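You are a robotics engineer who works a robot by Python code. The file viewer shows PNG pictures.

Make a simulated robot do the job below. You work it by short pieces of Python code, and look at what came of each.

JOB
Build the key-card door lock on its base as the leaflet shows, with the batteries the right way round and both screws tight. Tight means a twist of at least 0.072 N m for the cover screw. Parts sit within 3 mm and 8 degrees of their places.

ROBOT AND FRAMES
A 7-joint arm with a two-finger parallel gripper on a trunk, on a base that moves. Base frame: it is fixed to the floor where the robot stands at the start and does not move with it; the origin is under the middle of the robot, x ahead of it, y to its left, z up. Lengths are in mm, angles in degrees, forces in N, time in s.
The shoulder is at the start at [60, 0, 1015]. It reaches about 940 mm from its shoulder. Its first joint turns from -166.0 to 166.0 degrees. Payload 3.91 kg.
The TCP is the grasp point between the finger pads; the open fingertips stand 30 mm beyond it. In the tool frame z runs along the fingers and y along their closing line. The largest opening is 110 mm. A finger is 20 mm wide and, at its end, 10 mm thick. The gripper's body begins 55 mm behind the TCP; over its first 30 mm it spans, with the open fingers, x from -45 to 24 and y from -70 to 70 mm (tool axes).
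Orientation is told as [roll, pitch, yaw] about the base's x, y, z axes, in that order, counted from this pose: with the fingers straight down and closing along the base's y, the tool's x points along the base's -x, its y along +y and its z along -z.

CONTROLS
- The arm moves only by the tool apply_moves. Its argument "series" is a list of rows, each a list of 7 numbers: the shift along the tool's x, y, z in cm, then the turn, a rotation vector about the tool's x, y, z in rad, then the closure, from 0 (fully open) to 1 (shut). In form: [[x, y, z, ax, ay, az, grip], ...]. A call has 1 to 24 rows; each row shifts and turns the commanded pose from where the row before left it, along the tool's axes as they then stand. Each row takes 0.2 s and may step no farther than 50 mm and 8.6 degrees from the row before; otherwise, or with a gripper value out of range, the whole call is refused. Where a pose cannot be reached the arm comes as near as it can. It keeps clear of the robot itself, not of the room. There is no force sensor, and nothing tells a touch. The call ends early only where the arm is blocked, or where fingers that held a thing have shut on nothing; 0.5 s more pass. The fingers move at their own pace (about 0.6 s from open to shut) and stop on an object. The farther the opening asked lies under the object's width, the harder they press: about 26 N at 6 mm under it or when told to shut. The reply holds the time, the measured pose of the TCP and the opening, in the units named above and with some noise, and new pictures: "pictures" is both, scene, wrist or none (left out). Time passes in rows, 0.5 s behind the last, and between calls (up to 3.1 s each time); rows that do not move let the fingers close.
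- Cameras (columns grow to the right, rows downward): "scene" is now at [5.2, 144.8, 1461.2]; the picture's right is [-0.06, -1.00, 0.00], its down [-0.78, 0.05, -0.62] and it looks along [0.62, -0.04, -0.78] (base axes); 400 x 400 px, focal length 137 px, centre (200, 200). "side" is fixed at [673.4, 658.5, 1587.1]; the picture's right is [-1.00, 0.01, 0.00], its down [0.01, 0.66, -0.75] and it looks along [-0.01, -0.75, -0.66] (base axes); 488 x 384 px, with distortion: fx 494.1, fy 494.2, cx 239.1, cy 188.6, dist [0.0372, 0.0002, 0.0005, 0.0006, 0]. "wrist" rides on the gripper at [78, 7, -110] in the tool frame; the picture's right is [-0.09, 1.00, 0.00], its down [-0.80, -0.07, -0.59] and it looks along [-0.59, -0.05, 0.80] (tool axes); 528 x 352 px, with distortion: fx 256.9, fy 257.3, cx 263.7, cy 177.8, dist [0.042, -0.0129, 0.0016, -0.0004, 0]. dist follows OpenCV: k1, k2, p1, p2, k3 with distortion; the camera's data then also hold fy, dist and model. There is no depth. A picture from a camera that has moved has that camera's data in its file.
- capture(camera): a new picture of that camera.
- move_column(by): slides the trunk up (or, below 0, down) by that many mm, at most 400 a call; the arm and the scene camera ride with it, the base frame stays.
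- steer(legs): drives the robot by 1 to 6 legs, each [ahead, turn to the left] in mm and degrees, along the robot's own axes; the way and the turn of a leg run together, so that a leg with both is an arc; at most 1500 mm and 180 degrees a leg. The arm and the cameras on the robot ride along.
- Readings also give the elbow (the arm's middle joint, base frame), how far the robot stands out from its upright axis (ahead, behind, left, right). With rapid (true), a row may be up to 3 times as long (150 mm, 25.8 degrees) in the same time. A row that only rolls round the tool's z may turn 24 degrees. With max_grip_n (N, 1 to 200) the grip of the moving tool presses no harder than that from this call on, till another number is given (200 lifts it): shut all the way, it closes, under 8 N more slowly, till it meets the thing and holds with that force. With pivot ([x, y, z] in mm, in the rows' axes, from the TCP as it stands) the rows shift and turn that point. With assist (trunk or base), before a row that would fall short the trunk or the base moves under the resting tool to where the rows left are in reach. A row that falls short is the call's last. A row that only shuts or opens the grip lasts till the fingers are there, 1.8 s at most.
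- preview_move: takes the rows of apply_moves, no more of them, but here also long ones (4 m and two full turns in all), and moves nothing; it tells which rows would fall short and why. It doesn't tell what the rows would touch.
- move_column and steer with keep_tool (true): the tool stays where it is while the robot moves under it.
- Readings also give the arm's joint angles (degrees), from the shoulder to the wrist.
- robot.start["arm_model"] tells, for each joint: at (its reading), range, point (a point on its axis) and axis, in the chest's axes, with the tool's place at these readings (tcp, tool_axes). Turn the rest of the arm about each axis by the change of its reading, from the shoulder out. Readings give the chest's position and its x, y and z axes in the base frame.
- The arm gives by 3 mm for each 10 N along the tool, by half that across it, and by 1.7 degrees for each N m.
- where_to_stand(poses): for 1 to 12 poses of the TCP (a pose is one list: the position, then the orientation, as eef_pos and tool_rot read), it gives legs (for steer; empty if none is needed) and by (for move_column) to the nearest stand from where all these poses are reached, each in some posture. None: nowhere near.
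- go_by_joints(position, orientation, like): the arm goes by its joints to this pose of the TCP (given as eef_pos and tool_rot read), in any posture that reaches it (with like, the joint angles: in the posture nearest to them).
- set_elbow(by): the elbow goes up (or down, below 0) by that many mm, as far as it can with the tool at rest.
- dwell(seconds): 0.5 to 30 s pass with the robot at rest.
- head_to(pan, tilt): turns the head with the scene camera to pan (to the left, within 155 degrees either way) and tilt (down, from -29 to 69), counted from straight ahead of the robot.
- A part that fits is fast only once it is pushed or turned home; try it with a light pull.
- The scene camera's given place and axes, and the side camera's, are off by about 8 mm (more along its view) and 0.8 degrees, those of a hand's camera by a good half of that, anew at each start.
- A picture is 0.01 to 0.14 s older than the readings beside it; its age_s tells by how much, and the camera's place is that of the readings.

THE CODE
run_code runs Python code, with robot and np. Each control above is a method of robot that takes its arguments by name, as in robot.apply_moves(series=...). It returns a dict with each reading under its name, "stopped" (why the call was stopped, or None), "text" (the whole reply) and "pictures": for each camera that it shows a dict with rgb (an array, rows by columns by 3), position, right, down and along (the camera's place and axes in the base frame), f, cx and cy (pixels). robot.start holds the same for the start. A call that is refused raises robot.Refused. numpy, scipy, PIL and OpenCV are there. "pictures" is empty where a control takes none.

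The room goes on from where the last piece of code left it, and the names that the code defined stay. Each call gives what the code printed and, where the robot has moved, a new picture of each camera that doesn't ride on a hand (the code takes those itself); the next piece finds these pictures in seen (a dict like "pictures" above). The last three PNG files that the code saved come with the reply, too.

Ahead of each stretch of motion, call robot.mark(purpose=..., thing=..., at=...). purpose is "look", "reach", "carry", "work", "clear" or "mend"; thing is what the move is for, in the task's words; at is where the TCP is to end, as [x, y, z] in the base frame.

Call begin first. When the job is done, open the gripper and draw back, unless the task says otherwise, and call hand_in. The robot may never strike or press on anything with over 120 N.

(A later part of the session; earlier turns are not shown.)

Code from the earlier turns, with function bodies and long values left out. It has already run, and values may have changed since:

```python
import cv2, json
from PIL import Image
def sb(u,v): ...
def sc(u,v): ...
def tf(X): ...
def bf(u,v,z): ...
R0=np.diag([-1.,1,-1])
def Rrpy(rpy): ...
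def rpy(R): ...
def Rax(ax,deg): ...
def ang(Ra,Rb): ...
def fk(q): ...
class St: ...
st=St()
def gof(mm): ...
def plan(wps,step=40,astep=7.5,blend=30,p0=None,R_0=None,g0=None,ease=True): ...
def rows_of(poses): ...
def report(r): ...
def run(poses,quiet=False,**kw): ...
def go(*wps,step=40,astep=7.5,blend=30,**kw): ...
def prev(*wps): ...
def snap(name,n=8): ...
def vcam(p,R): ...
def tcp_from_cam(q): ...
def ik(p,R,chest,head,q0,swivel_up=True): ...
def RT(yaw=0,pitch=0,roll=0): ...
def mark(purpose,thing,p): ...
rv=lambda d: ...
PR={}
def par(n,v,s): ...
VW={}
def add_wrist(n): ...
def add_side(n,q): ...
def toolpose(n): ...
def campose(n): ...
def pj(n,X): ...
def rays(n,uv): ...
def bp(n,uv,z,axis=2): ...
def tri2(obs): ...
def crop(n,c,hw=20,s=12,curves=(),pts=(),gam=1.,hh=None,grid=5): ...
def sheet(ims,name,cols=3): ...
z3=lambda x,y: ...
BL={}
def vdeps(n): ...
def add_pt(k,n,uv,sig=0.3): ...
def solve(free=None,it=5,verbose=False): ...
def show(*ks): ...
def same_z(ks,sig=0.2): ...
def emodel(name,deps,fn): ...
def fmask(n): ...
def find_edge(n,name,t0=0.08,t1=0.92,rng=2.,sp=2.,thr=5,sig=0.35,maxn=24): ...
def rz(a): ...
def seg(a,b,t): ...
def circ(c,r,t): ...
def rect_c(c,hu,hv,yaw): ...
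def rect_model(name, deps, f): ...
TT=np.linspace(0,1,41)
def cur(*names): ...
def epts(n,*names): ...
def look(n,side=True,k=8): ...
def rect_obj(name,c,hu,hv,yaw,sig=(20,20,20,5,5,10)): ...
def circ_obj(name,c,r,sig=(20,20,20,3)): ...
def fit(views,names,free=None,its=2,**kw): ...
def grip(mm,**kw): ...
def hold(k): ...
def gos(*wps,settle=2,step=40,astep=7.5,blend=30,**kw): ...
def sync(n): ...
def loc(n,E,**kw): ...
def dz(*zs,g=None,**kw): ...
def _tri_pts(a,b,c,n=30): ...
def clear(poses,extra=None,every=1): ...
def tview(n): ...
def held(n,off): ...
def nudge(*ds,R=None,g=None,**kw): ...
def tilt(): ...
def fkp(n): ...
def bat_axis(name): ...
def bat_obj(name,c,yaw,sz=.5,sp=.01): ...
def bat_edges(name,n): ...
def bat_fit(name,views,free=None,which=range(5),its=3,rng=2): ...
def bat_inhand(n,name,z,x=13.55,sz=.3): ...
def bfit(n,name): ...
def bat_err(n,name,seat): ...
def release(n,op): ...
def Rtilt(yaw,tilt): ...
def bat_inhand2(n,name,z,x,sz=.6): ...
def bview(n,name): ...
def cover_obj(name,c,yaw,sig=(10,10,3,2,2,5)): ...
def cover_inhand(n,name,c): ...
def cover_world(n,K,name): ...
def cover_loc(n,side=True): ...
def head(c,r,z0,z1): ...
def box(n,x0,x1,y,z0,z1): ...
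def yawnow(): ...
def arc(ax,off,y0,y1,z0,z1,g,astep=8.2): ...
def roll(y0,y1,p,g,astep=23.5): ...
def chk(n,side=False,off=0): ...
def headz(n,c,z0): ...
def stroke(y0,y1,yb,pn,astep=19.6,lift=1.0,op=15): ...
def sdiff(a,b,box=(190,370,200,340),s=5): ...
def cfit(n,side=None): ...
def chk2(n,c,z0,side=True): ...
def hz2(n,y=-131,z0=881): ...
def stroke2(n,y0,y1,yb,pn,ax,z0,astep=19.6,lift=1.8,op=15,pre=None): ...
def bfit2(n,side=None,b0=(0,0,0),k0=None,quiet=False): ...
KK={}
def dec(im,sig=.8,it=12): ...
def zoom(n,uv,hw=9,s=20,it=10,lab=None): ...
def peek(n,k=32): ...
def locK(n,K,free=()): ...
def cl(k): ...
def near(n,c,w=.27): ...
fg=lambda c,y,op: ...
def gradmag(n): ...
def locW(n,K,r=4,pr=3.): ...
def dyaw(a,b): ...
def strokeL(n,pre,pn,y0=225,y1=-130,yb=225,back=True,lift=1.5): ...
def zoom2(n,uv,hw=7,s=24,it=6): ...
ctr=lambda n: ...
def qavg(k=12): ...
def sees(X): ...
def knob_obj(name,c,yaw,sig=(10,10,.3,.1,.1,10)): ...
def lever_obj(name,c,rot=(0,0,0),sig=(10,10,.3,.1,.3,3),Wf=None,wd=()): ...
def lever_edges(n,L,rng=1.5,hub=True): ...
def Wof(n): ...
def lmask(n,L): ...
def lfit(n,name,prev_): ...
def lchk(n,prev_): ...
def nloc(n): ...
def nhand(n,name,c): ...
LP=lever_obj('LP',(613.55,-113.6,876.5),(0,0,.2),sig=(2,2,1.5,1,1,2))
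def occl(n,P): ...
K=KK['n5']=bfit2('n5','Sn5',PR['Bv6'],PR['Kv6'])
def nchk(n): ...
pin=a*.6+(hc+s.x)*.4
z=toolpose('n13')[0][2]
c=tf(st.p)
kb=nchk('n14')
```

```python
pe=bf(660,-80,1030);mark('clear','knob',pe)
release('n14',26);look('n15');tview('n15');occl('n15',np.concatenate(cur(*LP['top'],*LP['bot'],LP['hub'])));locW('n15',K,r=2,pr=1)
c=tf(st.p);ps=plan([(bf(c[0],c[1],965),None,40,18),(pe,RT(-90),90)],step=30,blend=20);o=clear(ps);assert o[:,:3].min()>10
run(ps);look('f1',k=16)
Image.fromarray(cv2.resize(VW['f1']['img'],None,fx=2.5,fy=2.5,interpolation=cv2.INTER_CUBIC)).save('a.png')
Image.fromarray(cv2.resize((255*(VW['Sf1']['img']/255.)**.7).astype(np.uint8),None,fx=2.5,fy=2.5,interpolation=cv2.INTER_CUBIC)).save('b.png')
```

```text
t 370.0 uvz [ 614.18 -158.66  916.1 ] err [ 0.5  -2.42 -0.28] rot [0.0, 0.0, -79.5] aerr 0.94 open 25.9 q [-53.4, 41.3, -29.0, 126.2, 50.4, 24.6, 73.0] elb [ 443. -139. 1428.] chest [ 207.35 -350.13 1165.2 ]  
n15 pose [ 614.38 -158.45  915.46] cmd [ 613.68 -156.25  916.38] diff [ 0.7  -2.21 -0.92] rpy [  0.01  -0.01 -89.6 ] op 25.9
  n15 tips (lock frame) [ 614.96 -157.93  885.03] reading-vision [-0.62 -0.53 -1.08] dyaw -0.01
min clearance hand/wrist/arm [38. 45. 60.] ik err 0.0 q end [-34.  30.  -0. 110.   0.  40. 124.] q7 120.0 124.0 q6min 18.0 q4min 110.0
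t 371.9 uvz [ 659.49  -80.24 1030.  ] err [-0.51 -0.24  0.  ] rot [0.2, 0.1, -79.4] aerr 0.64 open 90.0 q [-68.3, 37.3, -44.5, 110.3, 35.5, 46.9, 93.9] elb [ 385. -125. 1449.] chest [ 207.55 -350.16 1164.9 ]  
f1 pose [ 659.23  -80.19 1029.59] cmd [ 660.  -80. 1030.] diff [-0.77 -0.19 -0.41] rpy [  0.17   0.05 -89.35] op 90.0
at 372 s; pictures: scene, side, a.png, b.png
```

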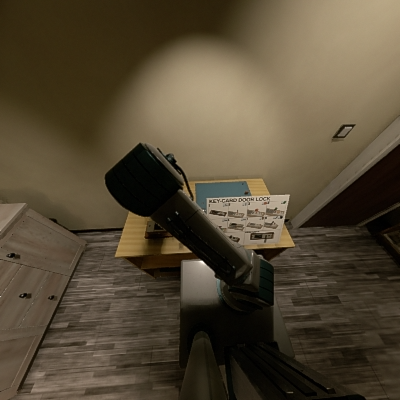

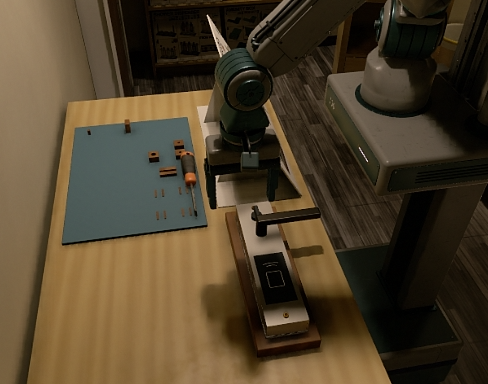

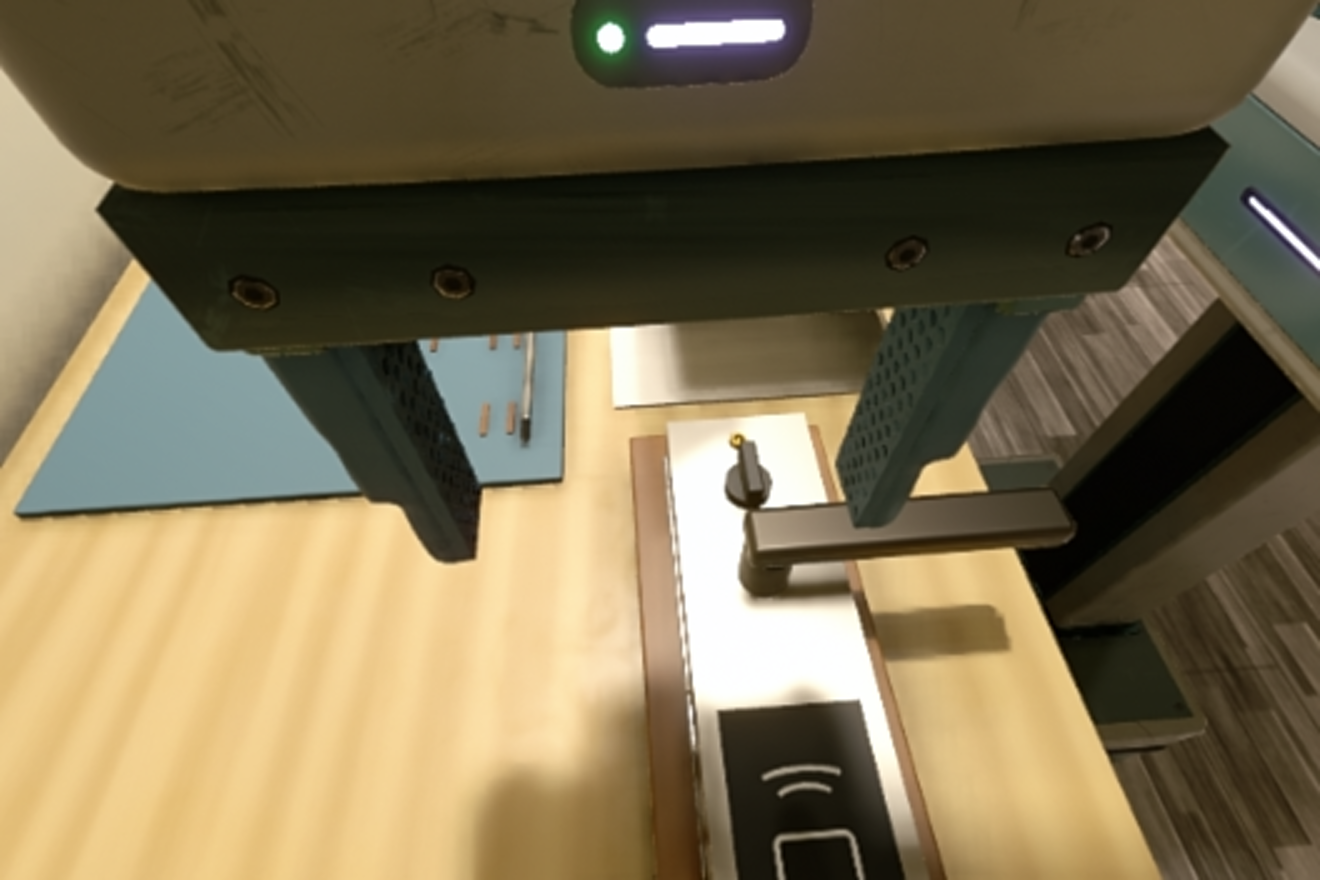

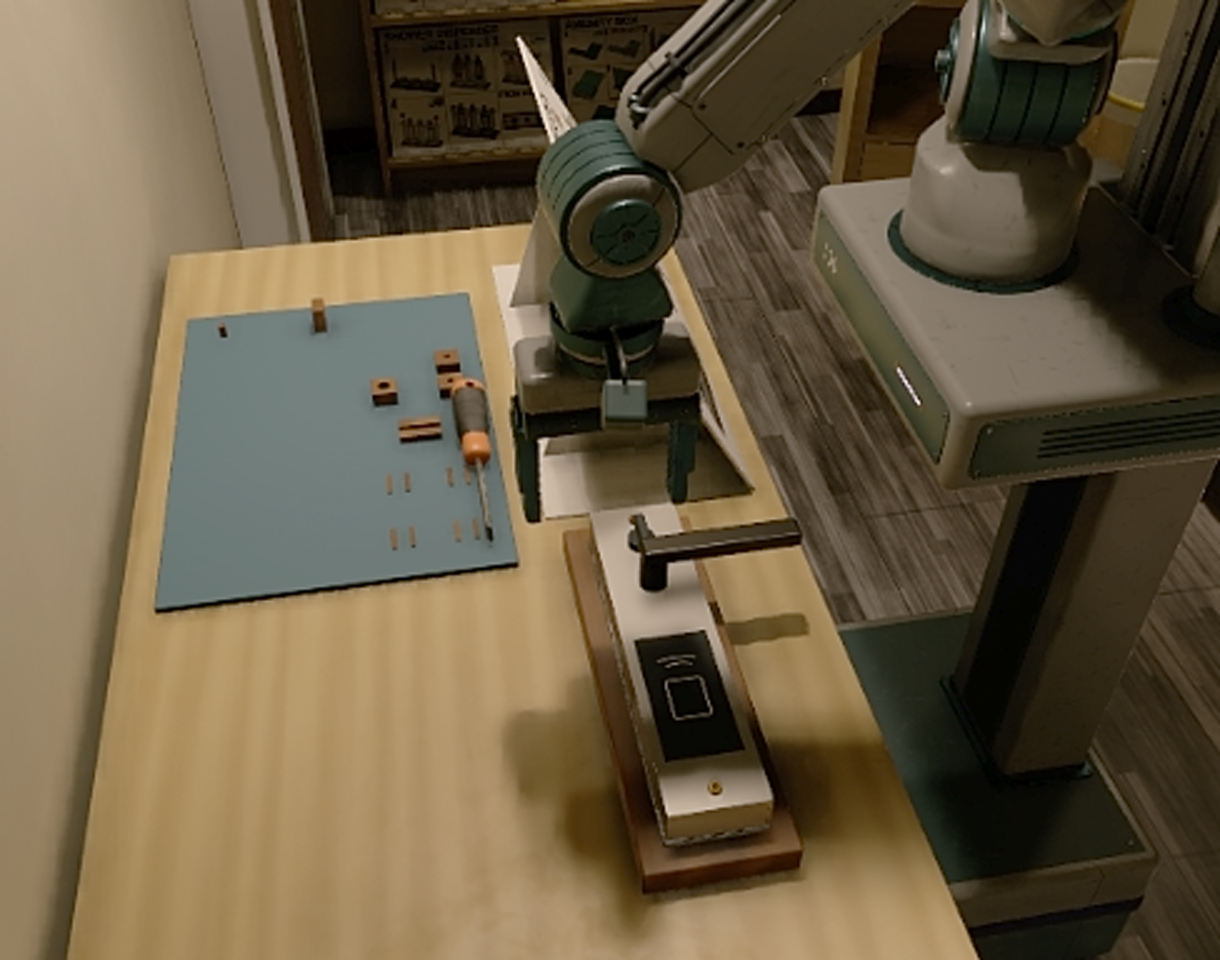

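```python
NP=knob_obj('NP',(613.9,-157.6,876.6),90,sig=(2,2,2,.5,.5,5))
for n in('f1','Sf1'): occl(n,np.concatenate(cur(*LP['top'],*LP['bot'])))
Kf=bfit2('f1','Sf1',PR['Bn5'],PR['Kn5'])
for n in('f1','Sf1','n5','n15'): VW[n]['mask']=VW[n]['mask0']
for it in range(3):
    for n in('f1','Sf1','n5'): lever_edges(n,LP,1.8)
    for n in('f1','n15'):
        for k in NP['top']: find_edge(n,k,.12,.88,rng=1.5,thr=4)
        find_edge(n,'NPb',*near(n,PR['NP'],.24),rng=1.5,thr=3,sp=1)
    solve(['LP','NP'])
show('LP','NP','Kf1','Bf1')
sheet([crop('f1',(600,-135,885),60,6,gam=.8,curves=cur(*NP['top'],'NPb',*LP['top'],LP['hub'])),crop('n15',PR['NP'][:3]+[0,0,10],40,9,gam=.6,curves=cur(*NP['top'],'NPb'))],'a.png',2)
def topview(n,c,z=878.5,hw=7,s=24):
    a=np.arange(-hw,hw,1/s);U,V=np.meshgrid(-a,-a,indexing='ij');uv=pj(n,np.c_[c[0]+U.ravel(),c[1]+V.ravel(),np.full(U.size,z)]).astype(np.float32)
    e=dec(VW[n]['img'],it=5)**(1/2.2);o=cv2.remap(e.astype(np.float32),uv[:,0].reshape(U.shape),uv[:,1].reshape(U.shape),cv2.INTER_LANCZOS4);m=o[120:216,120:216,0].max()
    o=(255*np.clip(o/m,0,1)).astype(np.uint8);cv2.putText(o,n,(4,14),0,.5,(0,120,255),1);return o
sheet([topview(n,(613.7,-184.9)) for n in('r7','r14','r22','r23','r24','r25','r26','v6','v8','v12','v14','f1')],'b.png',4)
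```

```text
f1 base [-0.48 -0.89  0.24] holes(base frame) [ 612.42 -185.07  614.03   76.93] tips [659.27 -79.69 999.3 ]
LP [ 613.62 -113.84  876.24    0.73   -0.05    0.51] +- [0.07 0.06 0.16 0.12 0.12 0.05]
NP [ 614.44 -155.82  879.03    0.3    -1.4    92.06] +- [0.12 0.34 0.59 0.45 0.28 0.37]
Kf1 [612.74 -54.96 875.67  -0.     0.    -0.12] +- [0.06 0.09 0.02 0.01 0.01 0.04]
Bf1 [-0.48 -0.89  0.24] +- [0.07 0.11 0.05]
at 372 s; pictures: a.png, b.png
```

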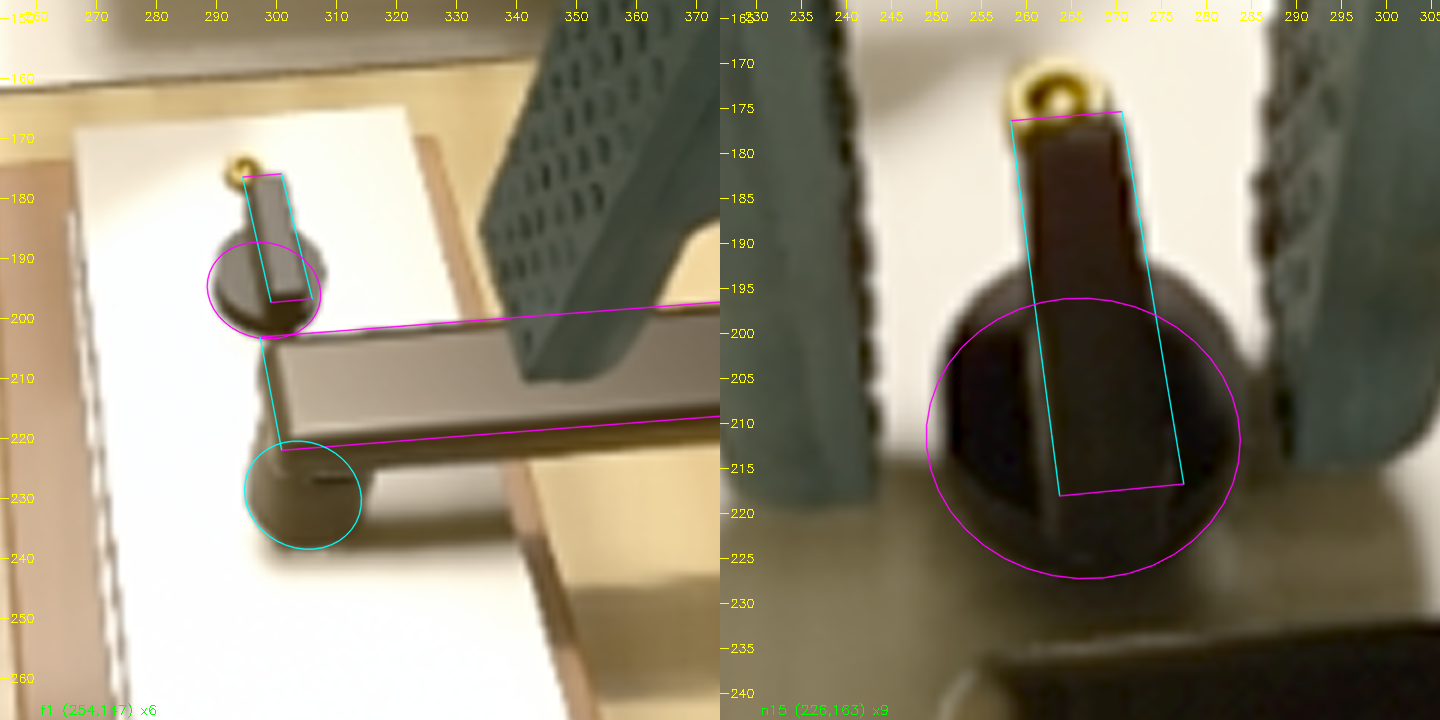

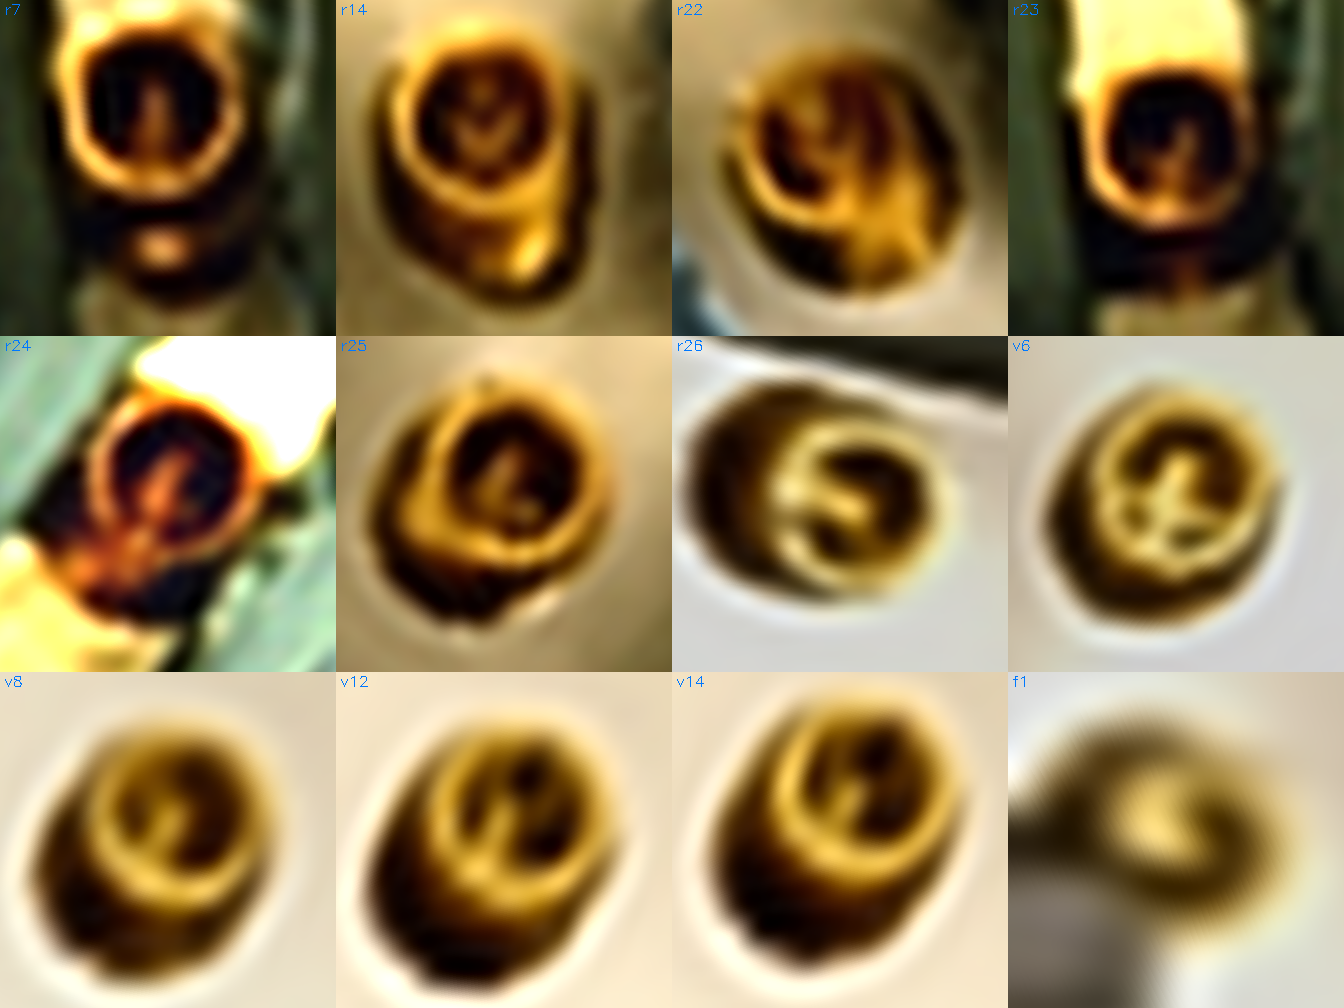

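```python
K=KK['n5']
sR=K['X']((PR['hR'][:3]-PR['Kr26'][:3])@rz(PR['Kr26'][5]));print(sR,bp('n15',(263.2,174.0),879.8))
def tcpfor(ax,yaw,off,z): return np.array([ax[0]-off*np.cos(np.radians(yaw)),ax[1]-off*np.sin(np.radians(yaw)),z])
g=tcpfor(sR,-60,-5,907.3)
ps=plan([(bf(g[0]+2,g[1]+8,965),RT(-60.3),16),(bf(g[0],g[1]+1,934),RT(-60.3),15,13)],step=30,blend=20);o=clear(ps+arc(sR,(-5,0),-60,-120,907,907,1.));print(o[:,:3].round().T)
assert o[:,1:3].min()>8
mark('mend','right cover screw',bf(*g));run(ps+[ps[-1]])
PR['NP'][:]=[613.9,-157.6,876.6,0,0,90.4]
def rchk(n,k=24):
    peek(n,k);occl(n,np.concatenate(cur(*LP['top'],*LP['bot'],LP['hub'])));occl(n,np.concatenate(cur(*NP['top'],'NPb','NPc')));t=locW(n,K,r=2,pr=1);print('   rpy',rpy(toolpose(n)[1]),'screw in hand',(toolpose(n)[1]@R0).T@(sR-toolpose(n)[0]));return t
t=rchk('s1')
sheet([crop('s1',(613.7,-172,880),45,8,gam=.7),crop('s1',(613.7,-172,880),45,8,gam=.7,curves=cur(*NP['top'],'NPb')+[circ(sR,2.7,TT)])],'a.png',2)
```

```text
[ 614.13 -184.72  879.74] [ 614.11 -184.62  879.8 ]
min clearance hand/wrist/arm [ 1. 11. 22.] ik err 0.0 q end [-25.  38.  -0. 129.   0.  14. 145.] q7 85.0 145.0 q6min 14.0 q4min 112.0
[[101.  76.  52.  28.  12.   8.   4.   1.   5.   4.  10.   4.   5.  11.   8.   3.]
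 [121.  94.  67.  42.  23.  18.  14.  13.  12.  11.  11.  11.  11.  11.  12.  12.]
 [166. 139. 112.  85.  61.  50.  41.  36.  22.  22.  22.  22.  22.  22.  23.  23.]]
t 373.9 uvz [ 616.37 -190.02  933.8 ] err [-0.27 -1.96 -0.2 ] rot [0.3, 0.1, -49.6] aerr 0.77 open 16.0 q [-45.4, 36.2, -24.3, 129.0, 40.7, 22.1, 46.6] elb [ 452. -180. 1451.] chest [ 207.63 -350.28 1164.9 ]  
s1 op 16.0 z 933.9 yaw err 0.69   tilt [2. 3.]
  s1 tips (lock frame) [ 616.56 -189.34  902.31] reading-vision [-0.38 -0.84  0.09] dyaw 0.05
   rpy [ -0.01  -0.17 -59.56] screw in hand [ -5.28   0.25 -54.05]
at 374 s; pictures: scene, side, a.png
```

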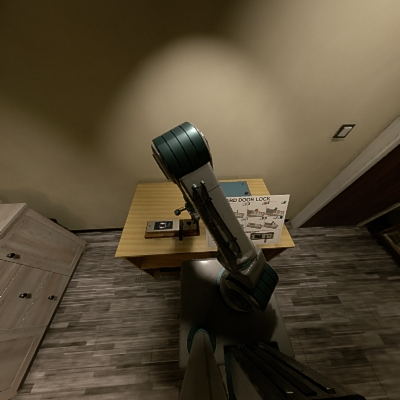

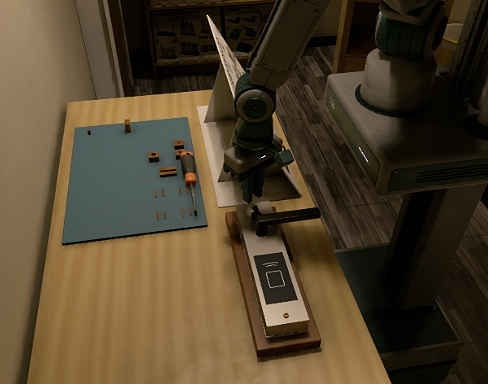

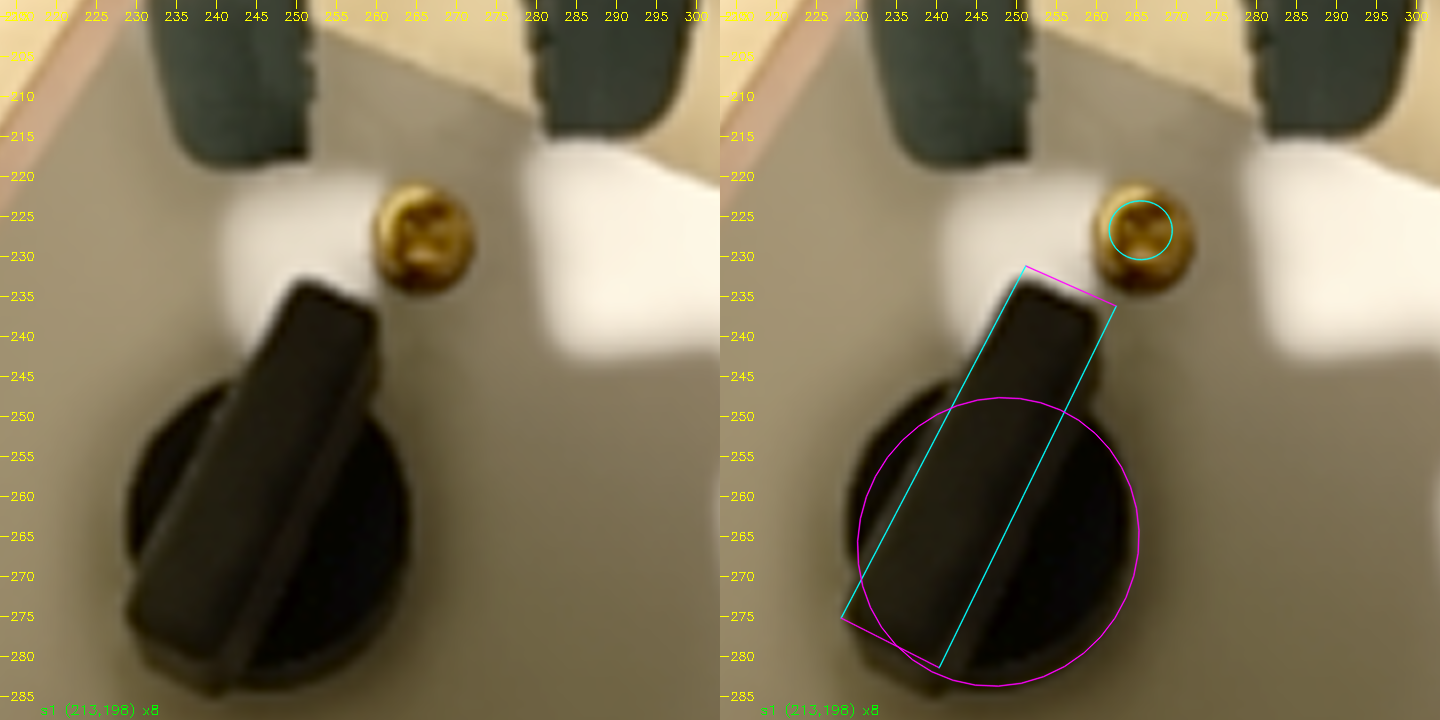

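```python
nudge((0,.3,-6),(0,.3,-9),(0,.2,-7),(0,0,-3.5),(0,0,-1.3),(0,0,0))
t=rchk('s2')
sheet([crop('s2',(613.7,-178,880),45,8,gam=.7),crop('s2',(613.7,-178,880),45,8,gam=.7,curves=cur(*NP['top'],'NPb')+[circ(sR,2.7,TT)])],'a.png',2)
```

```text
t 375.1 uvz [ 617.28 -187.74  907.7 ] err [ 0.64 -0.49  0.5 ] rot [0.3, 0.1, -49.6] aerr 0.77 open 16.0 q [-41.8, 39.7, -19.9, 128.1, 43.6, 18.6, 44.0] elb [ 473. -179. 1432.] chest [ 207.2 -350.4 1165. ]  
s2 op 16.0 z 907.28 yaw err 0.73   tilt [-2.  1.]
  s2 tips (lock frame) [ 617.58 -187.77  876.35] reading-vision [ 0.44 -0.1  -0.57] dyaw -0.02
   rpy [  0.19   0.03 -59.59] screw in hand [ -4.37  -1.42 -28.11]
at 375 s; pictures: scene, side, a.png
```

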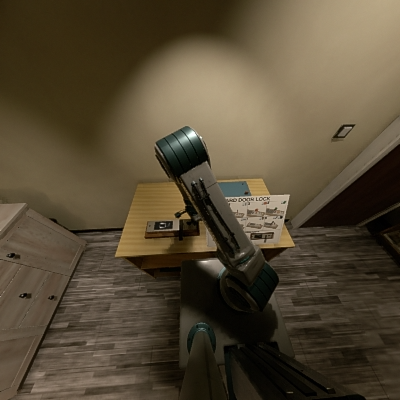

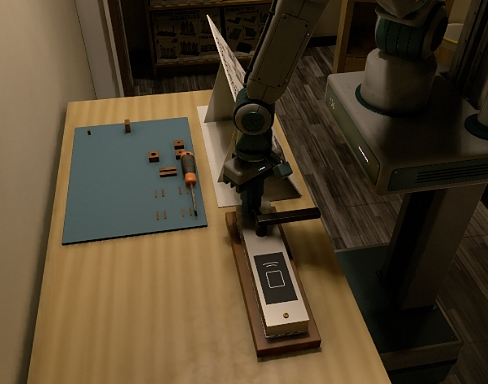

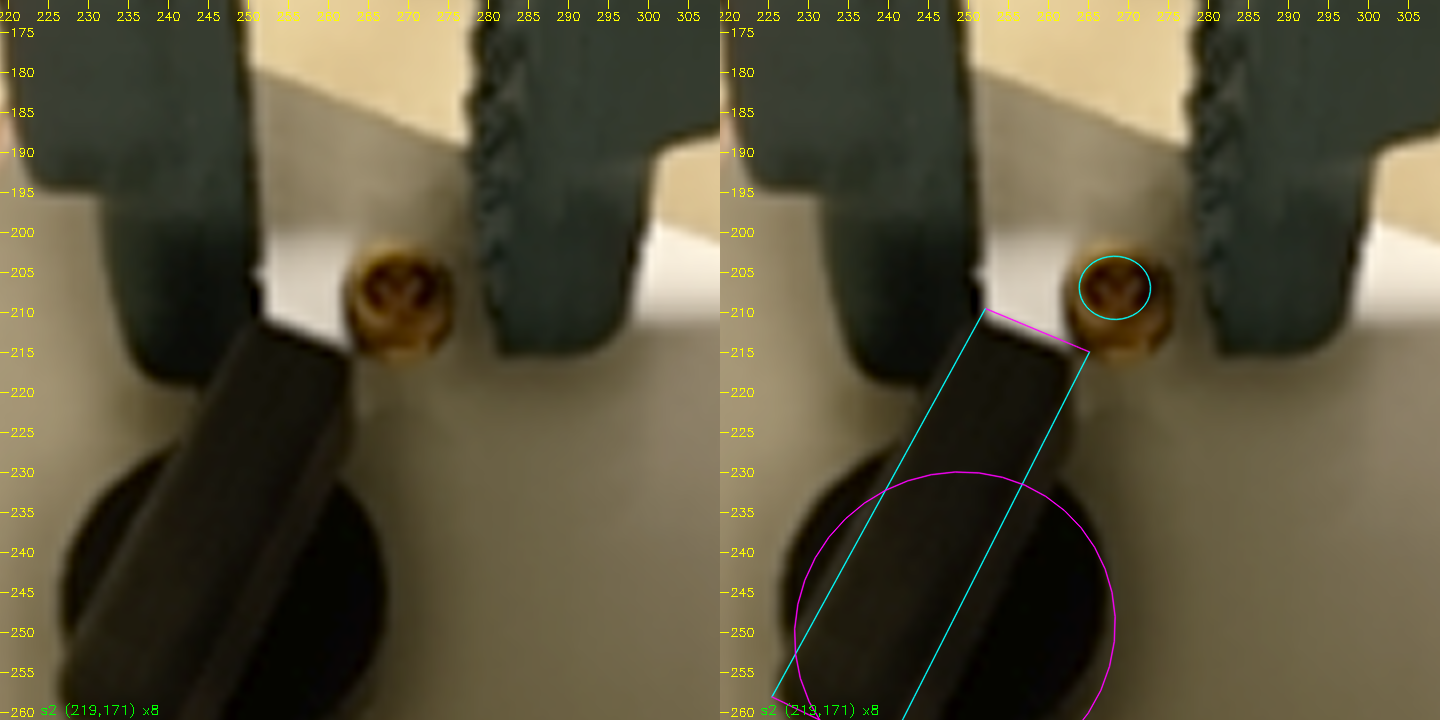

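```python
p1=st.p+bf(-1.1,-.7,-.4)
run([(p1,st.R,st.g),(p1,st.R,1.)],quiet=True);t=rchk('s3')
off=((toolpose('s3')[1]@R0).T@(sR-toolpose('s3')[0]))[0];assert -7<off<-3.3 and st.last['opening']>7
c=tf(st.p);y0=yawnow();axc=c[:2]+off*np.array([np.cos(np.radians(y0)),np.sin(np.radians(y0))]);axc=.6*axc+.4*sR[:2];print(axc)
ps=arc(axc,(off,0),y0,-120,c[2],c[2],1.,6.5);mark('work','right cover screw',ps[-1][0])
run(ps,quiet=True);t=rchk('s4');qa=np.array(st.last['joint angles'])
run([(st.p,st.R,gof(16))],quiet=True);t=rchk('s5');print('dq',(np.array(st.last['joint angles'])-qa).round(1),dyaw('s4','s5'))
sheet([topview(n,sR[:2]) for n in('s1','s2','s3','s4','s5')],'b.png',3)
sheet([crop(n,(613.7,-178,880),45,8,gam=.7) for n in('s4','s5')],'a.png',2)
```

```text
s3 op 8.0 z 908.32 yaw err 0.71   tilt [-3.  2.]
  s3 tips (lock frame) [ 616.28 -188.75  876.5 ] reading-vision [-0.44 -0.45  0.33] dyaw 0.04
   rpy [ -0.02   0.13 -59.55] screw in hand [ -4.56   0.18 -28.26]
[ 613.62 -184.28]
s4 op 7.9 z 907.36 yaw err 1.04   tilt [-0.  3.]
  s4 tips (lock frame) [ 612.05 -188.22  875.13] reading-vision [-1.79  0.04  0.74] dyaw -0.37
   rpy [   0.14    0.45 -119.32] screw in hand [ -4.11   0.12 -26.92]
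s5 op 15.6 z 907.67 yaw err 0.65   tilt [-2.  2.]
  s5 tips (lock frame) [ 612.12 -189.05  876.05] reading-vision [ 0.07 -0.78  0.12] dyaw -0.39
   rpy [  -0.22    0.09 -119.74] screw in hand [ -4.76  -0.41 -27.82]
dq [-0.5  0.3 -0.6 -0.3 -0.6  0.6  1.2] -0.4209714257753774
at 379 s; pictures: scene, side, b.png, a.png
```

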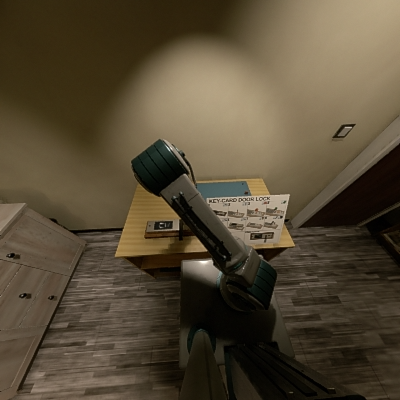

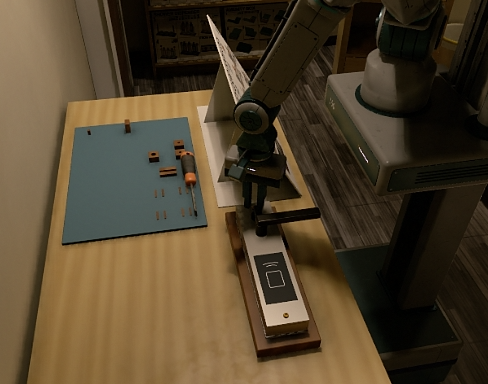

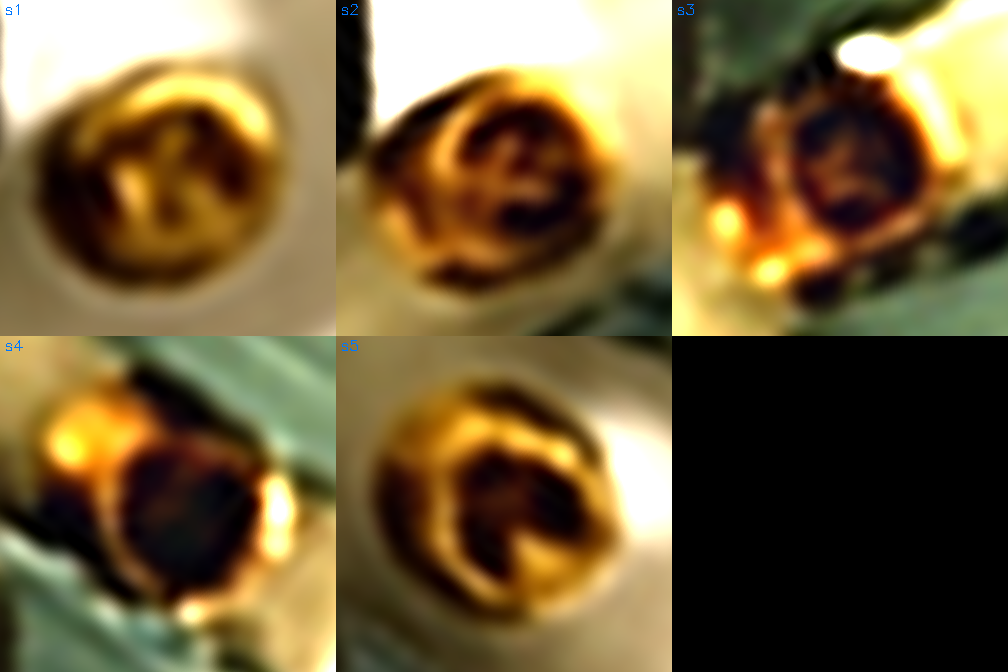

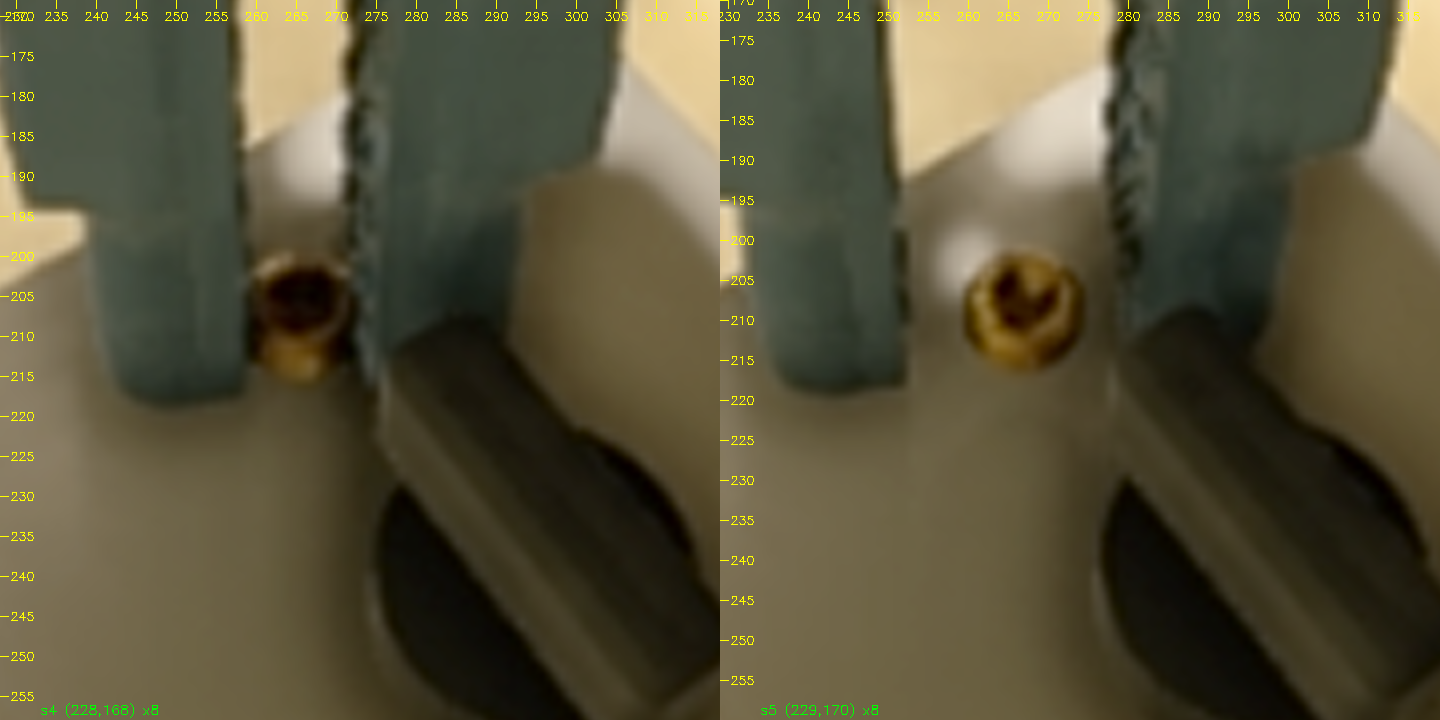

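```python
for n in('s2','s5'): headz(n,sR[:2],879.8)
ns=('s2','s5','l10','l12','l14','l21')
sheet([zoom2(n,ctr(n),6,20) for n in ns]+[zoom(n,ctr(n)+[0,2],6,20,it=6) for n in ns]+[zoom2('s3',(265.2,207),6,20),zoom2('s4',(265.2,205.3),6,20)],'a.png',6)
```

```text
s2 recess [ 614.13 -185.38  878.87    2.76]
s5 recess [ 614.13 -184.5   880.79    2.68]
at 379 s; pictures: a.png
```

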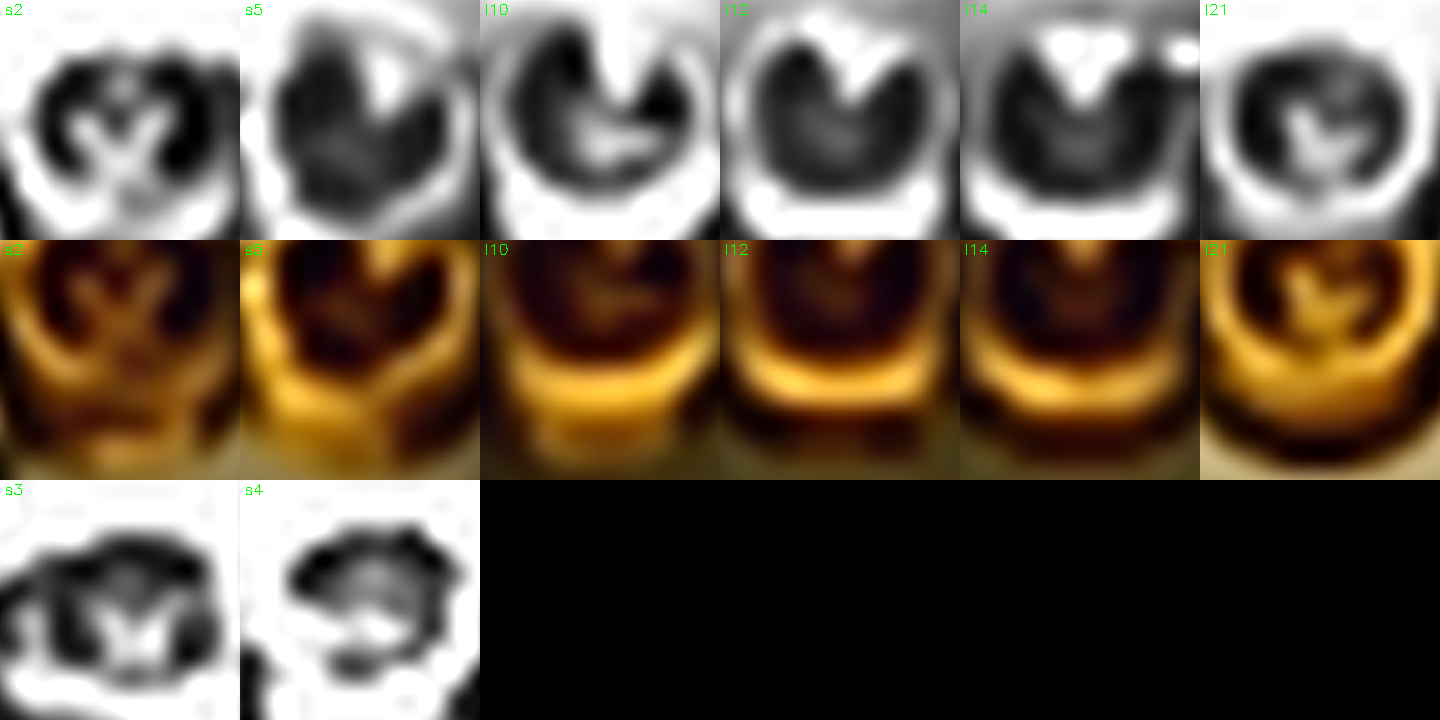

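```python
ax2=np.array([613.9,-184.4])
ps=arc(ax2,(-5,0),-120,-60.3,908.3,908.3,gof(16),7.5);ps[-1]=(ps[-1][0]-[0,0,1.5],*ps[-1][1:])
run(ps+[ps[-1]],quiet=True);t=rchk('s6',32);headz('s6',sR[:2],879.8)
sheet([zoom2(n,ctr(n),7,24) for n in('s2','s6')]+[topview(n,sR[:2]) for n in('s2','s6')],'a.png',4)
sheet([crop(n,(613.7,-178,880),45,8,gam=.7) for n in('s2','s6')],'b.png',2)
```

```text
s6 op 16.0 z 907.85 yaw err 0.77   tilt [1. 2.]
  s6 tips (lock frame) [ 616.64 -189.76  876.32] reading-vision [ 0.33 -0.65  0.03] dyaw 0.06
   rpy [ -0.01   0.19 -59.47] screw in hand [ -5.62   0.4  -28.09]
s6 recess [ 614.13 -185.17  879.47    2.63]
at 381 s; pictures: scene, side, a.png, b.png
```

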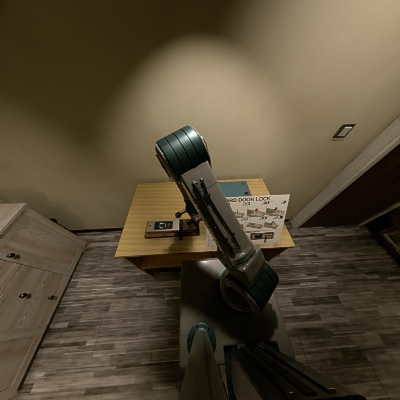

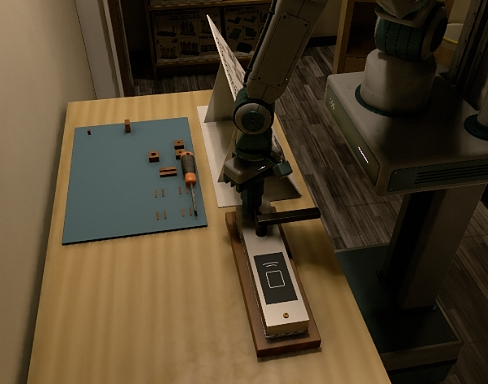

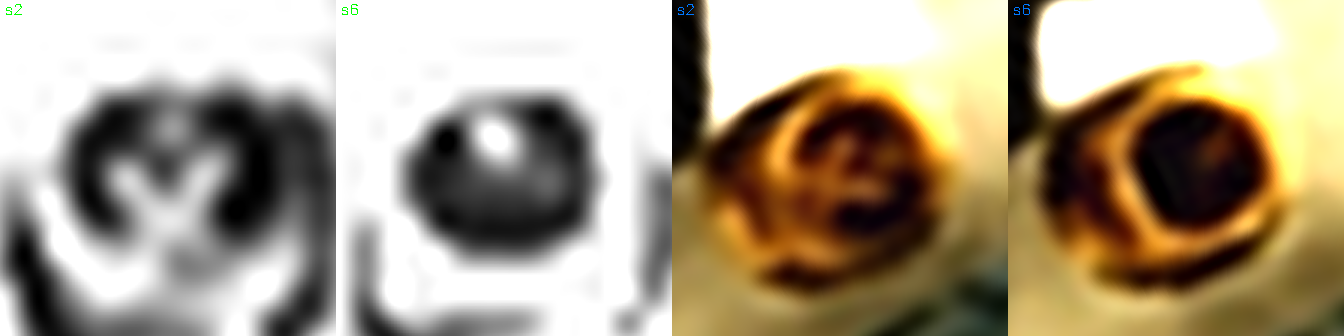

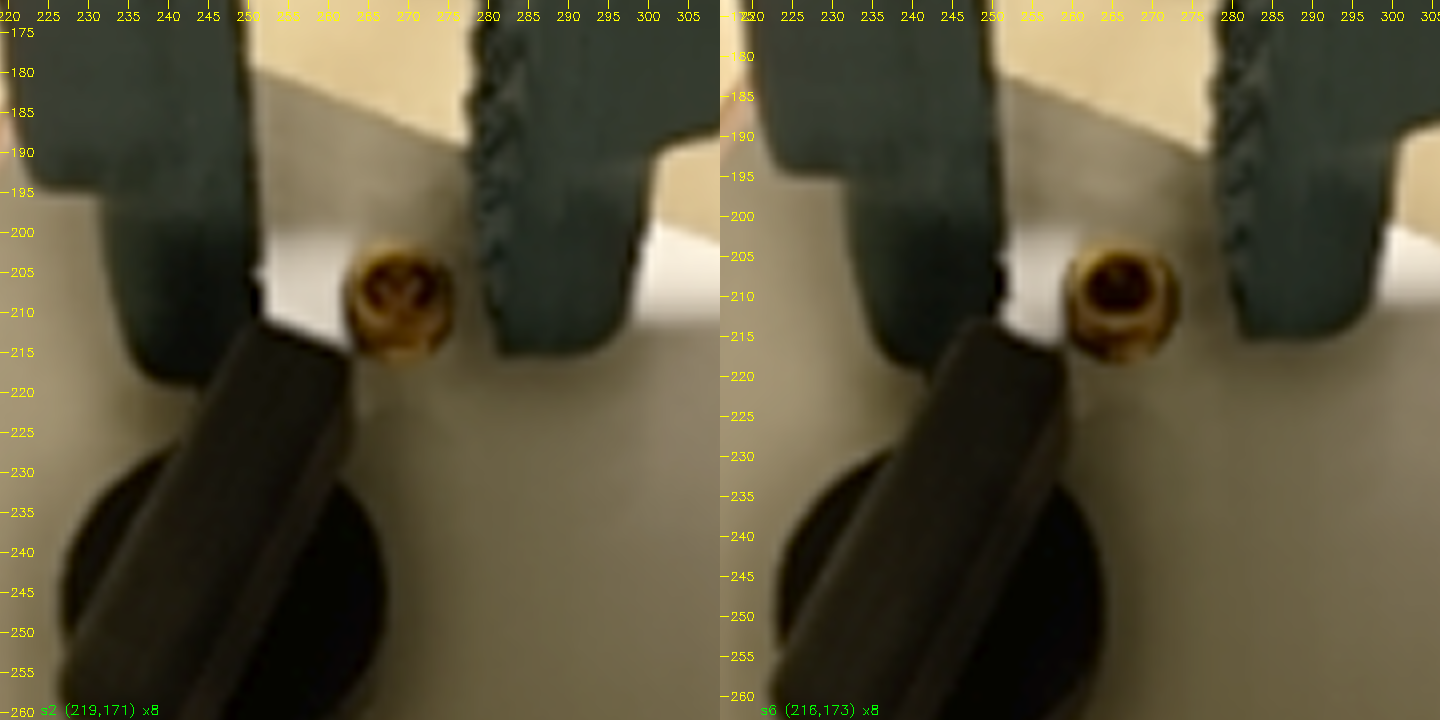

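```python
run([(st.p,st.R,gof(36))],quiet=True);t=rchk('s7',32);headz('s7',sR[:2],879.8)
sheet([zoom2(n,ctr(n),7,24) for n in('s2','s7')]+[topview(n,sR[:2]) for n in('s7','r26','v6')],'a.png',3)
sheet([crop(n,(613.7,-178,880),45,8,gam=.7) for n in('s7',)],'b.png',2)
```

```text
s7 op 35.9 z 907.86 yaw err 0.77   tilt [0. 2.]
  s7 tips (lock frame) [ 616.63 -189.48  876.33] reading-vision [ 0.28 -0.64  0.03] dyaw 0.05
   rpy [ -0.03   0.18 -59.48] screw in hand [ -5.38   0.26 -28.1 ]
s7 recess [ 614.13 -184.88  880.21    2.46]
at 382 s; pictures: scene, side, a.png, b.png
```

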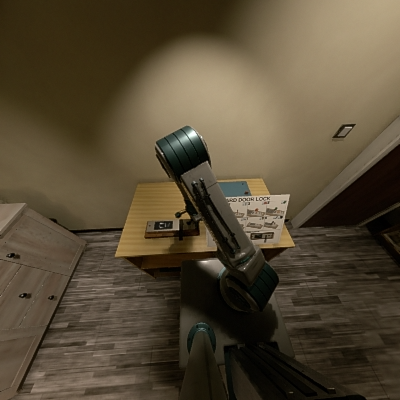

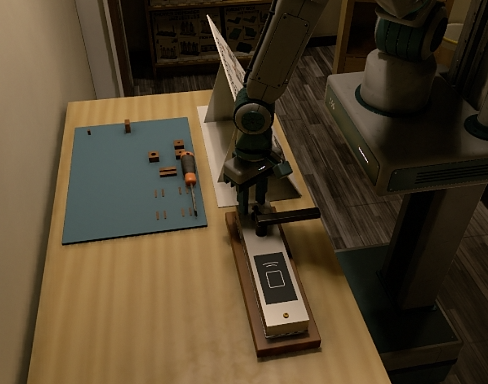

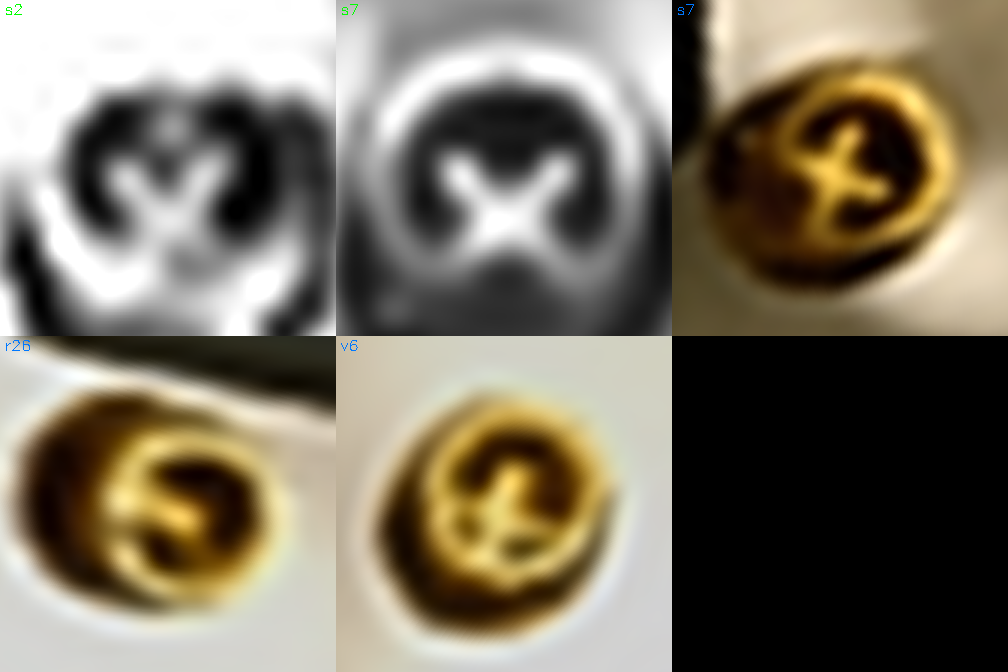

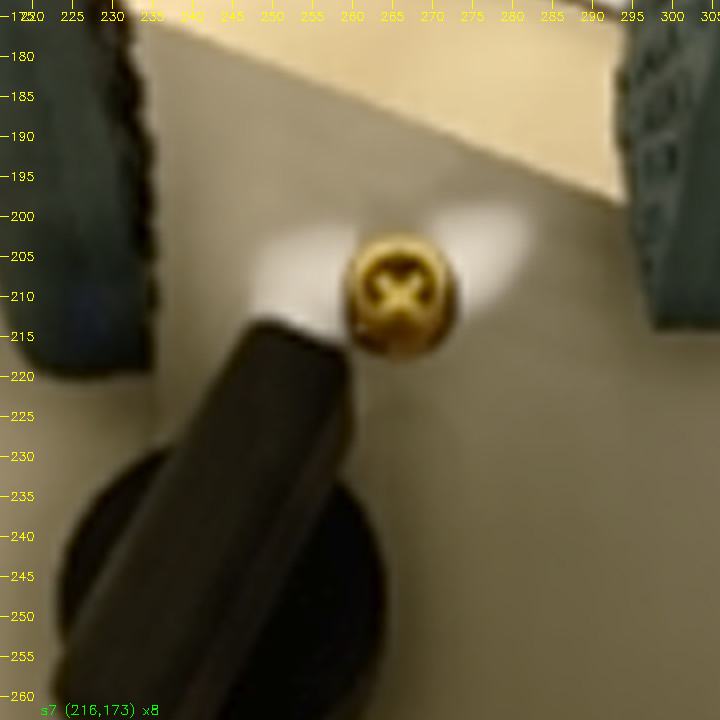

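```python
pe=bf(700,-90,1030);mark('clear','right cover screw',pe)
c=tf(st.p);ps=plan([(bf(c[0],c[1],950),None,None,16),(bf(c[0]+25,c[1]+20,985),None,55),(pe,None,100)],step=30,blend=12);o=clear(ps);assert o[:,1:3].min()>8
run(ps);look('f2',k=16)
for n in('f2','Sf2'): occl(n,np.concatenate(cur(*LP['top'],*LP['bot'])))
Kf=bfit2('f2','Sf2',PR['Bn5'],PR['Kn5'])
for key in [k for k in BL if k[1].startswith('NP') or k[1].startswith('LP')]: BL.pop(key)
NP=knob_obj('NP',(613.9,-157.0,876.6),90,sig=(2,2,2,.3,.3,5))
for n in('f2','Sf2','s1','s5','s7'): VW[n]['mask']=VW[n]['mask0']
for it in range(3):
    for n in('f2','Sf2'): lever_edges(n,LP,1.8)
    for n in('f2','s1','s5','s7'):
        a,b=near(n,PR['NP'],.2);find_edge(n,'NPb',a,b,rng=1.5,thr=3,sp=1);find_edge(n,'NPc',a+.5,b+.5,rng=1.5,thr=3,sp=1)
        for k in NP['top'][1::2]: find_edge(n,k,.12,.88,rng=1.2,thr=5)
    solve(['LP','NP'])
show('LP','NP','Kf2','Bf2')
sheet([crop('f2',(605,-140,885),60,6,gam=.8,curves=cur(*NP['top'],'NPb',*LP['top'],LP['hub'])),crop('s5',PR['NP'][:3]+[0,0,10],40,9,gam=.6,curves=cur(*NP['top'],'NPb','NPc'))],'a.png',2)
Image.fromarray(cv2.resize(VW['f2']['img'],None,fx=2.5,fy=2.5,interpolation=cv2.INTER_CUBIC)).save('b.png')
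sheet([cv2.resize((255*(VW[n]['img']/255.)**.7).astype(np.uint8),None,fx=1.45,fy=1.45,interpolation=cv2.INTER_CUBIC) for n in('S0','Sf2')],'c.png',2)
```

```text
min clearance hand/wrist/arm [ 4. 12. 25.] ik err 0.0 q end [-31.  33.  -0. 104.   0.  43.  91.] q7 85.0 91.0 q6min 15.0 q4min 104.0
t 383.8 uvz [ 698.17  -89.49 1030.6 ] err [-1.83  0.51  0.6 ] rot [0.0, 0.2, -49.6] aerr 0.73 open 100.4 q [-57.7, 37.6, -36.2, 104.3, 29.4, 47.8, 66.7] elb [ 424. -146. 1450.] chest [ 205.96 -349.98 1164.7 ]  
f2 pose [ 697.73  -90.26 1030.69] cmd [ 700.  -90. 1030.] diff [-2.27 -0.26  0.69] rpy [ -0.06   0.15 -59.61] op 100.4
f2 base [-0.37 -0.86  0.18] holes(base frame) [ 612.63 -185.12  613.74   76.88] tips [698.42 -89.53 999.25]
LP [ 613.48 -113.73  876.01    0.96    0.33    0.36] +- [0.12 0.19 0.33 0.27 0.27 0.14]
NP [ 613.79 -156.63  878.36    0.16    1.1    89.69] +- [0.04 0.05 0.07 0.26 0.13 0.22]
Kf2 [612.81 -54.98 875.67  -0.01   0.    -0.06] +- [0.06 0.09 0.02 0.01 0.01 0.04]
Bf2 [-0.37 -0.86  0.18] +- [0.08 0.11 0.05]
at 384 s; pictures: scene, side, a.png, b.png, c.png
```

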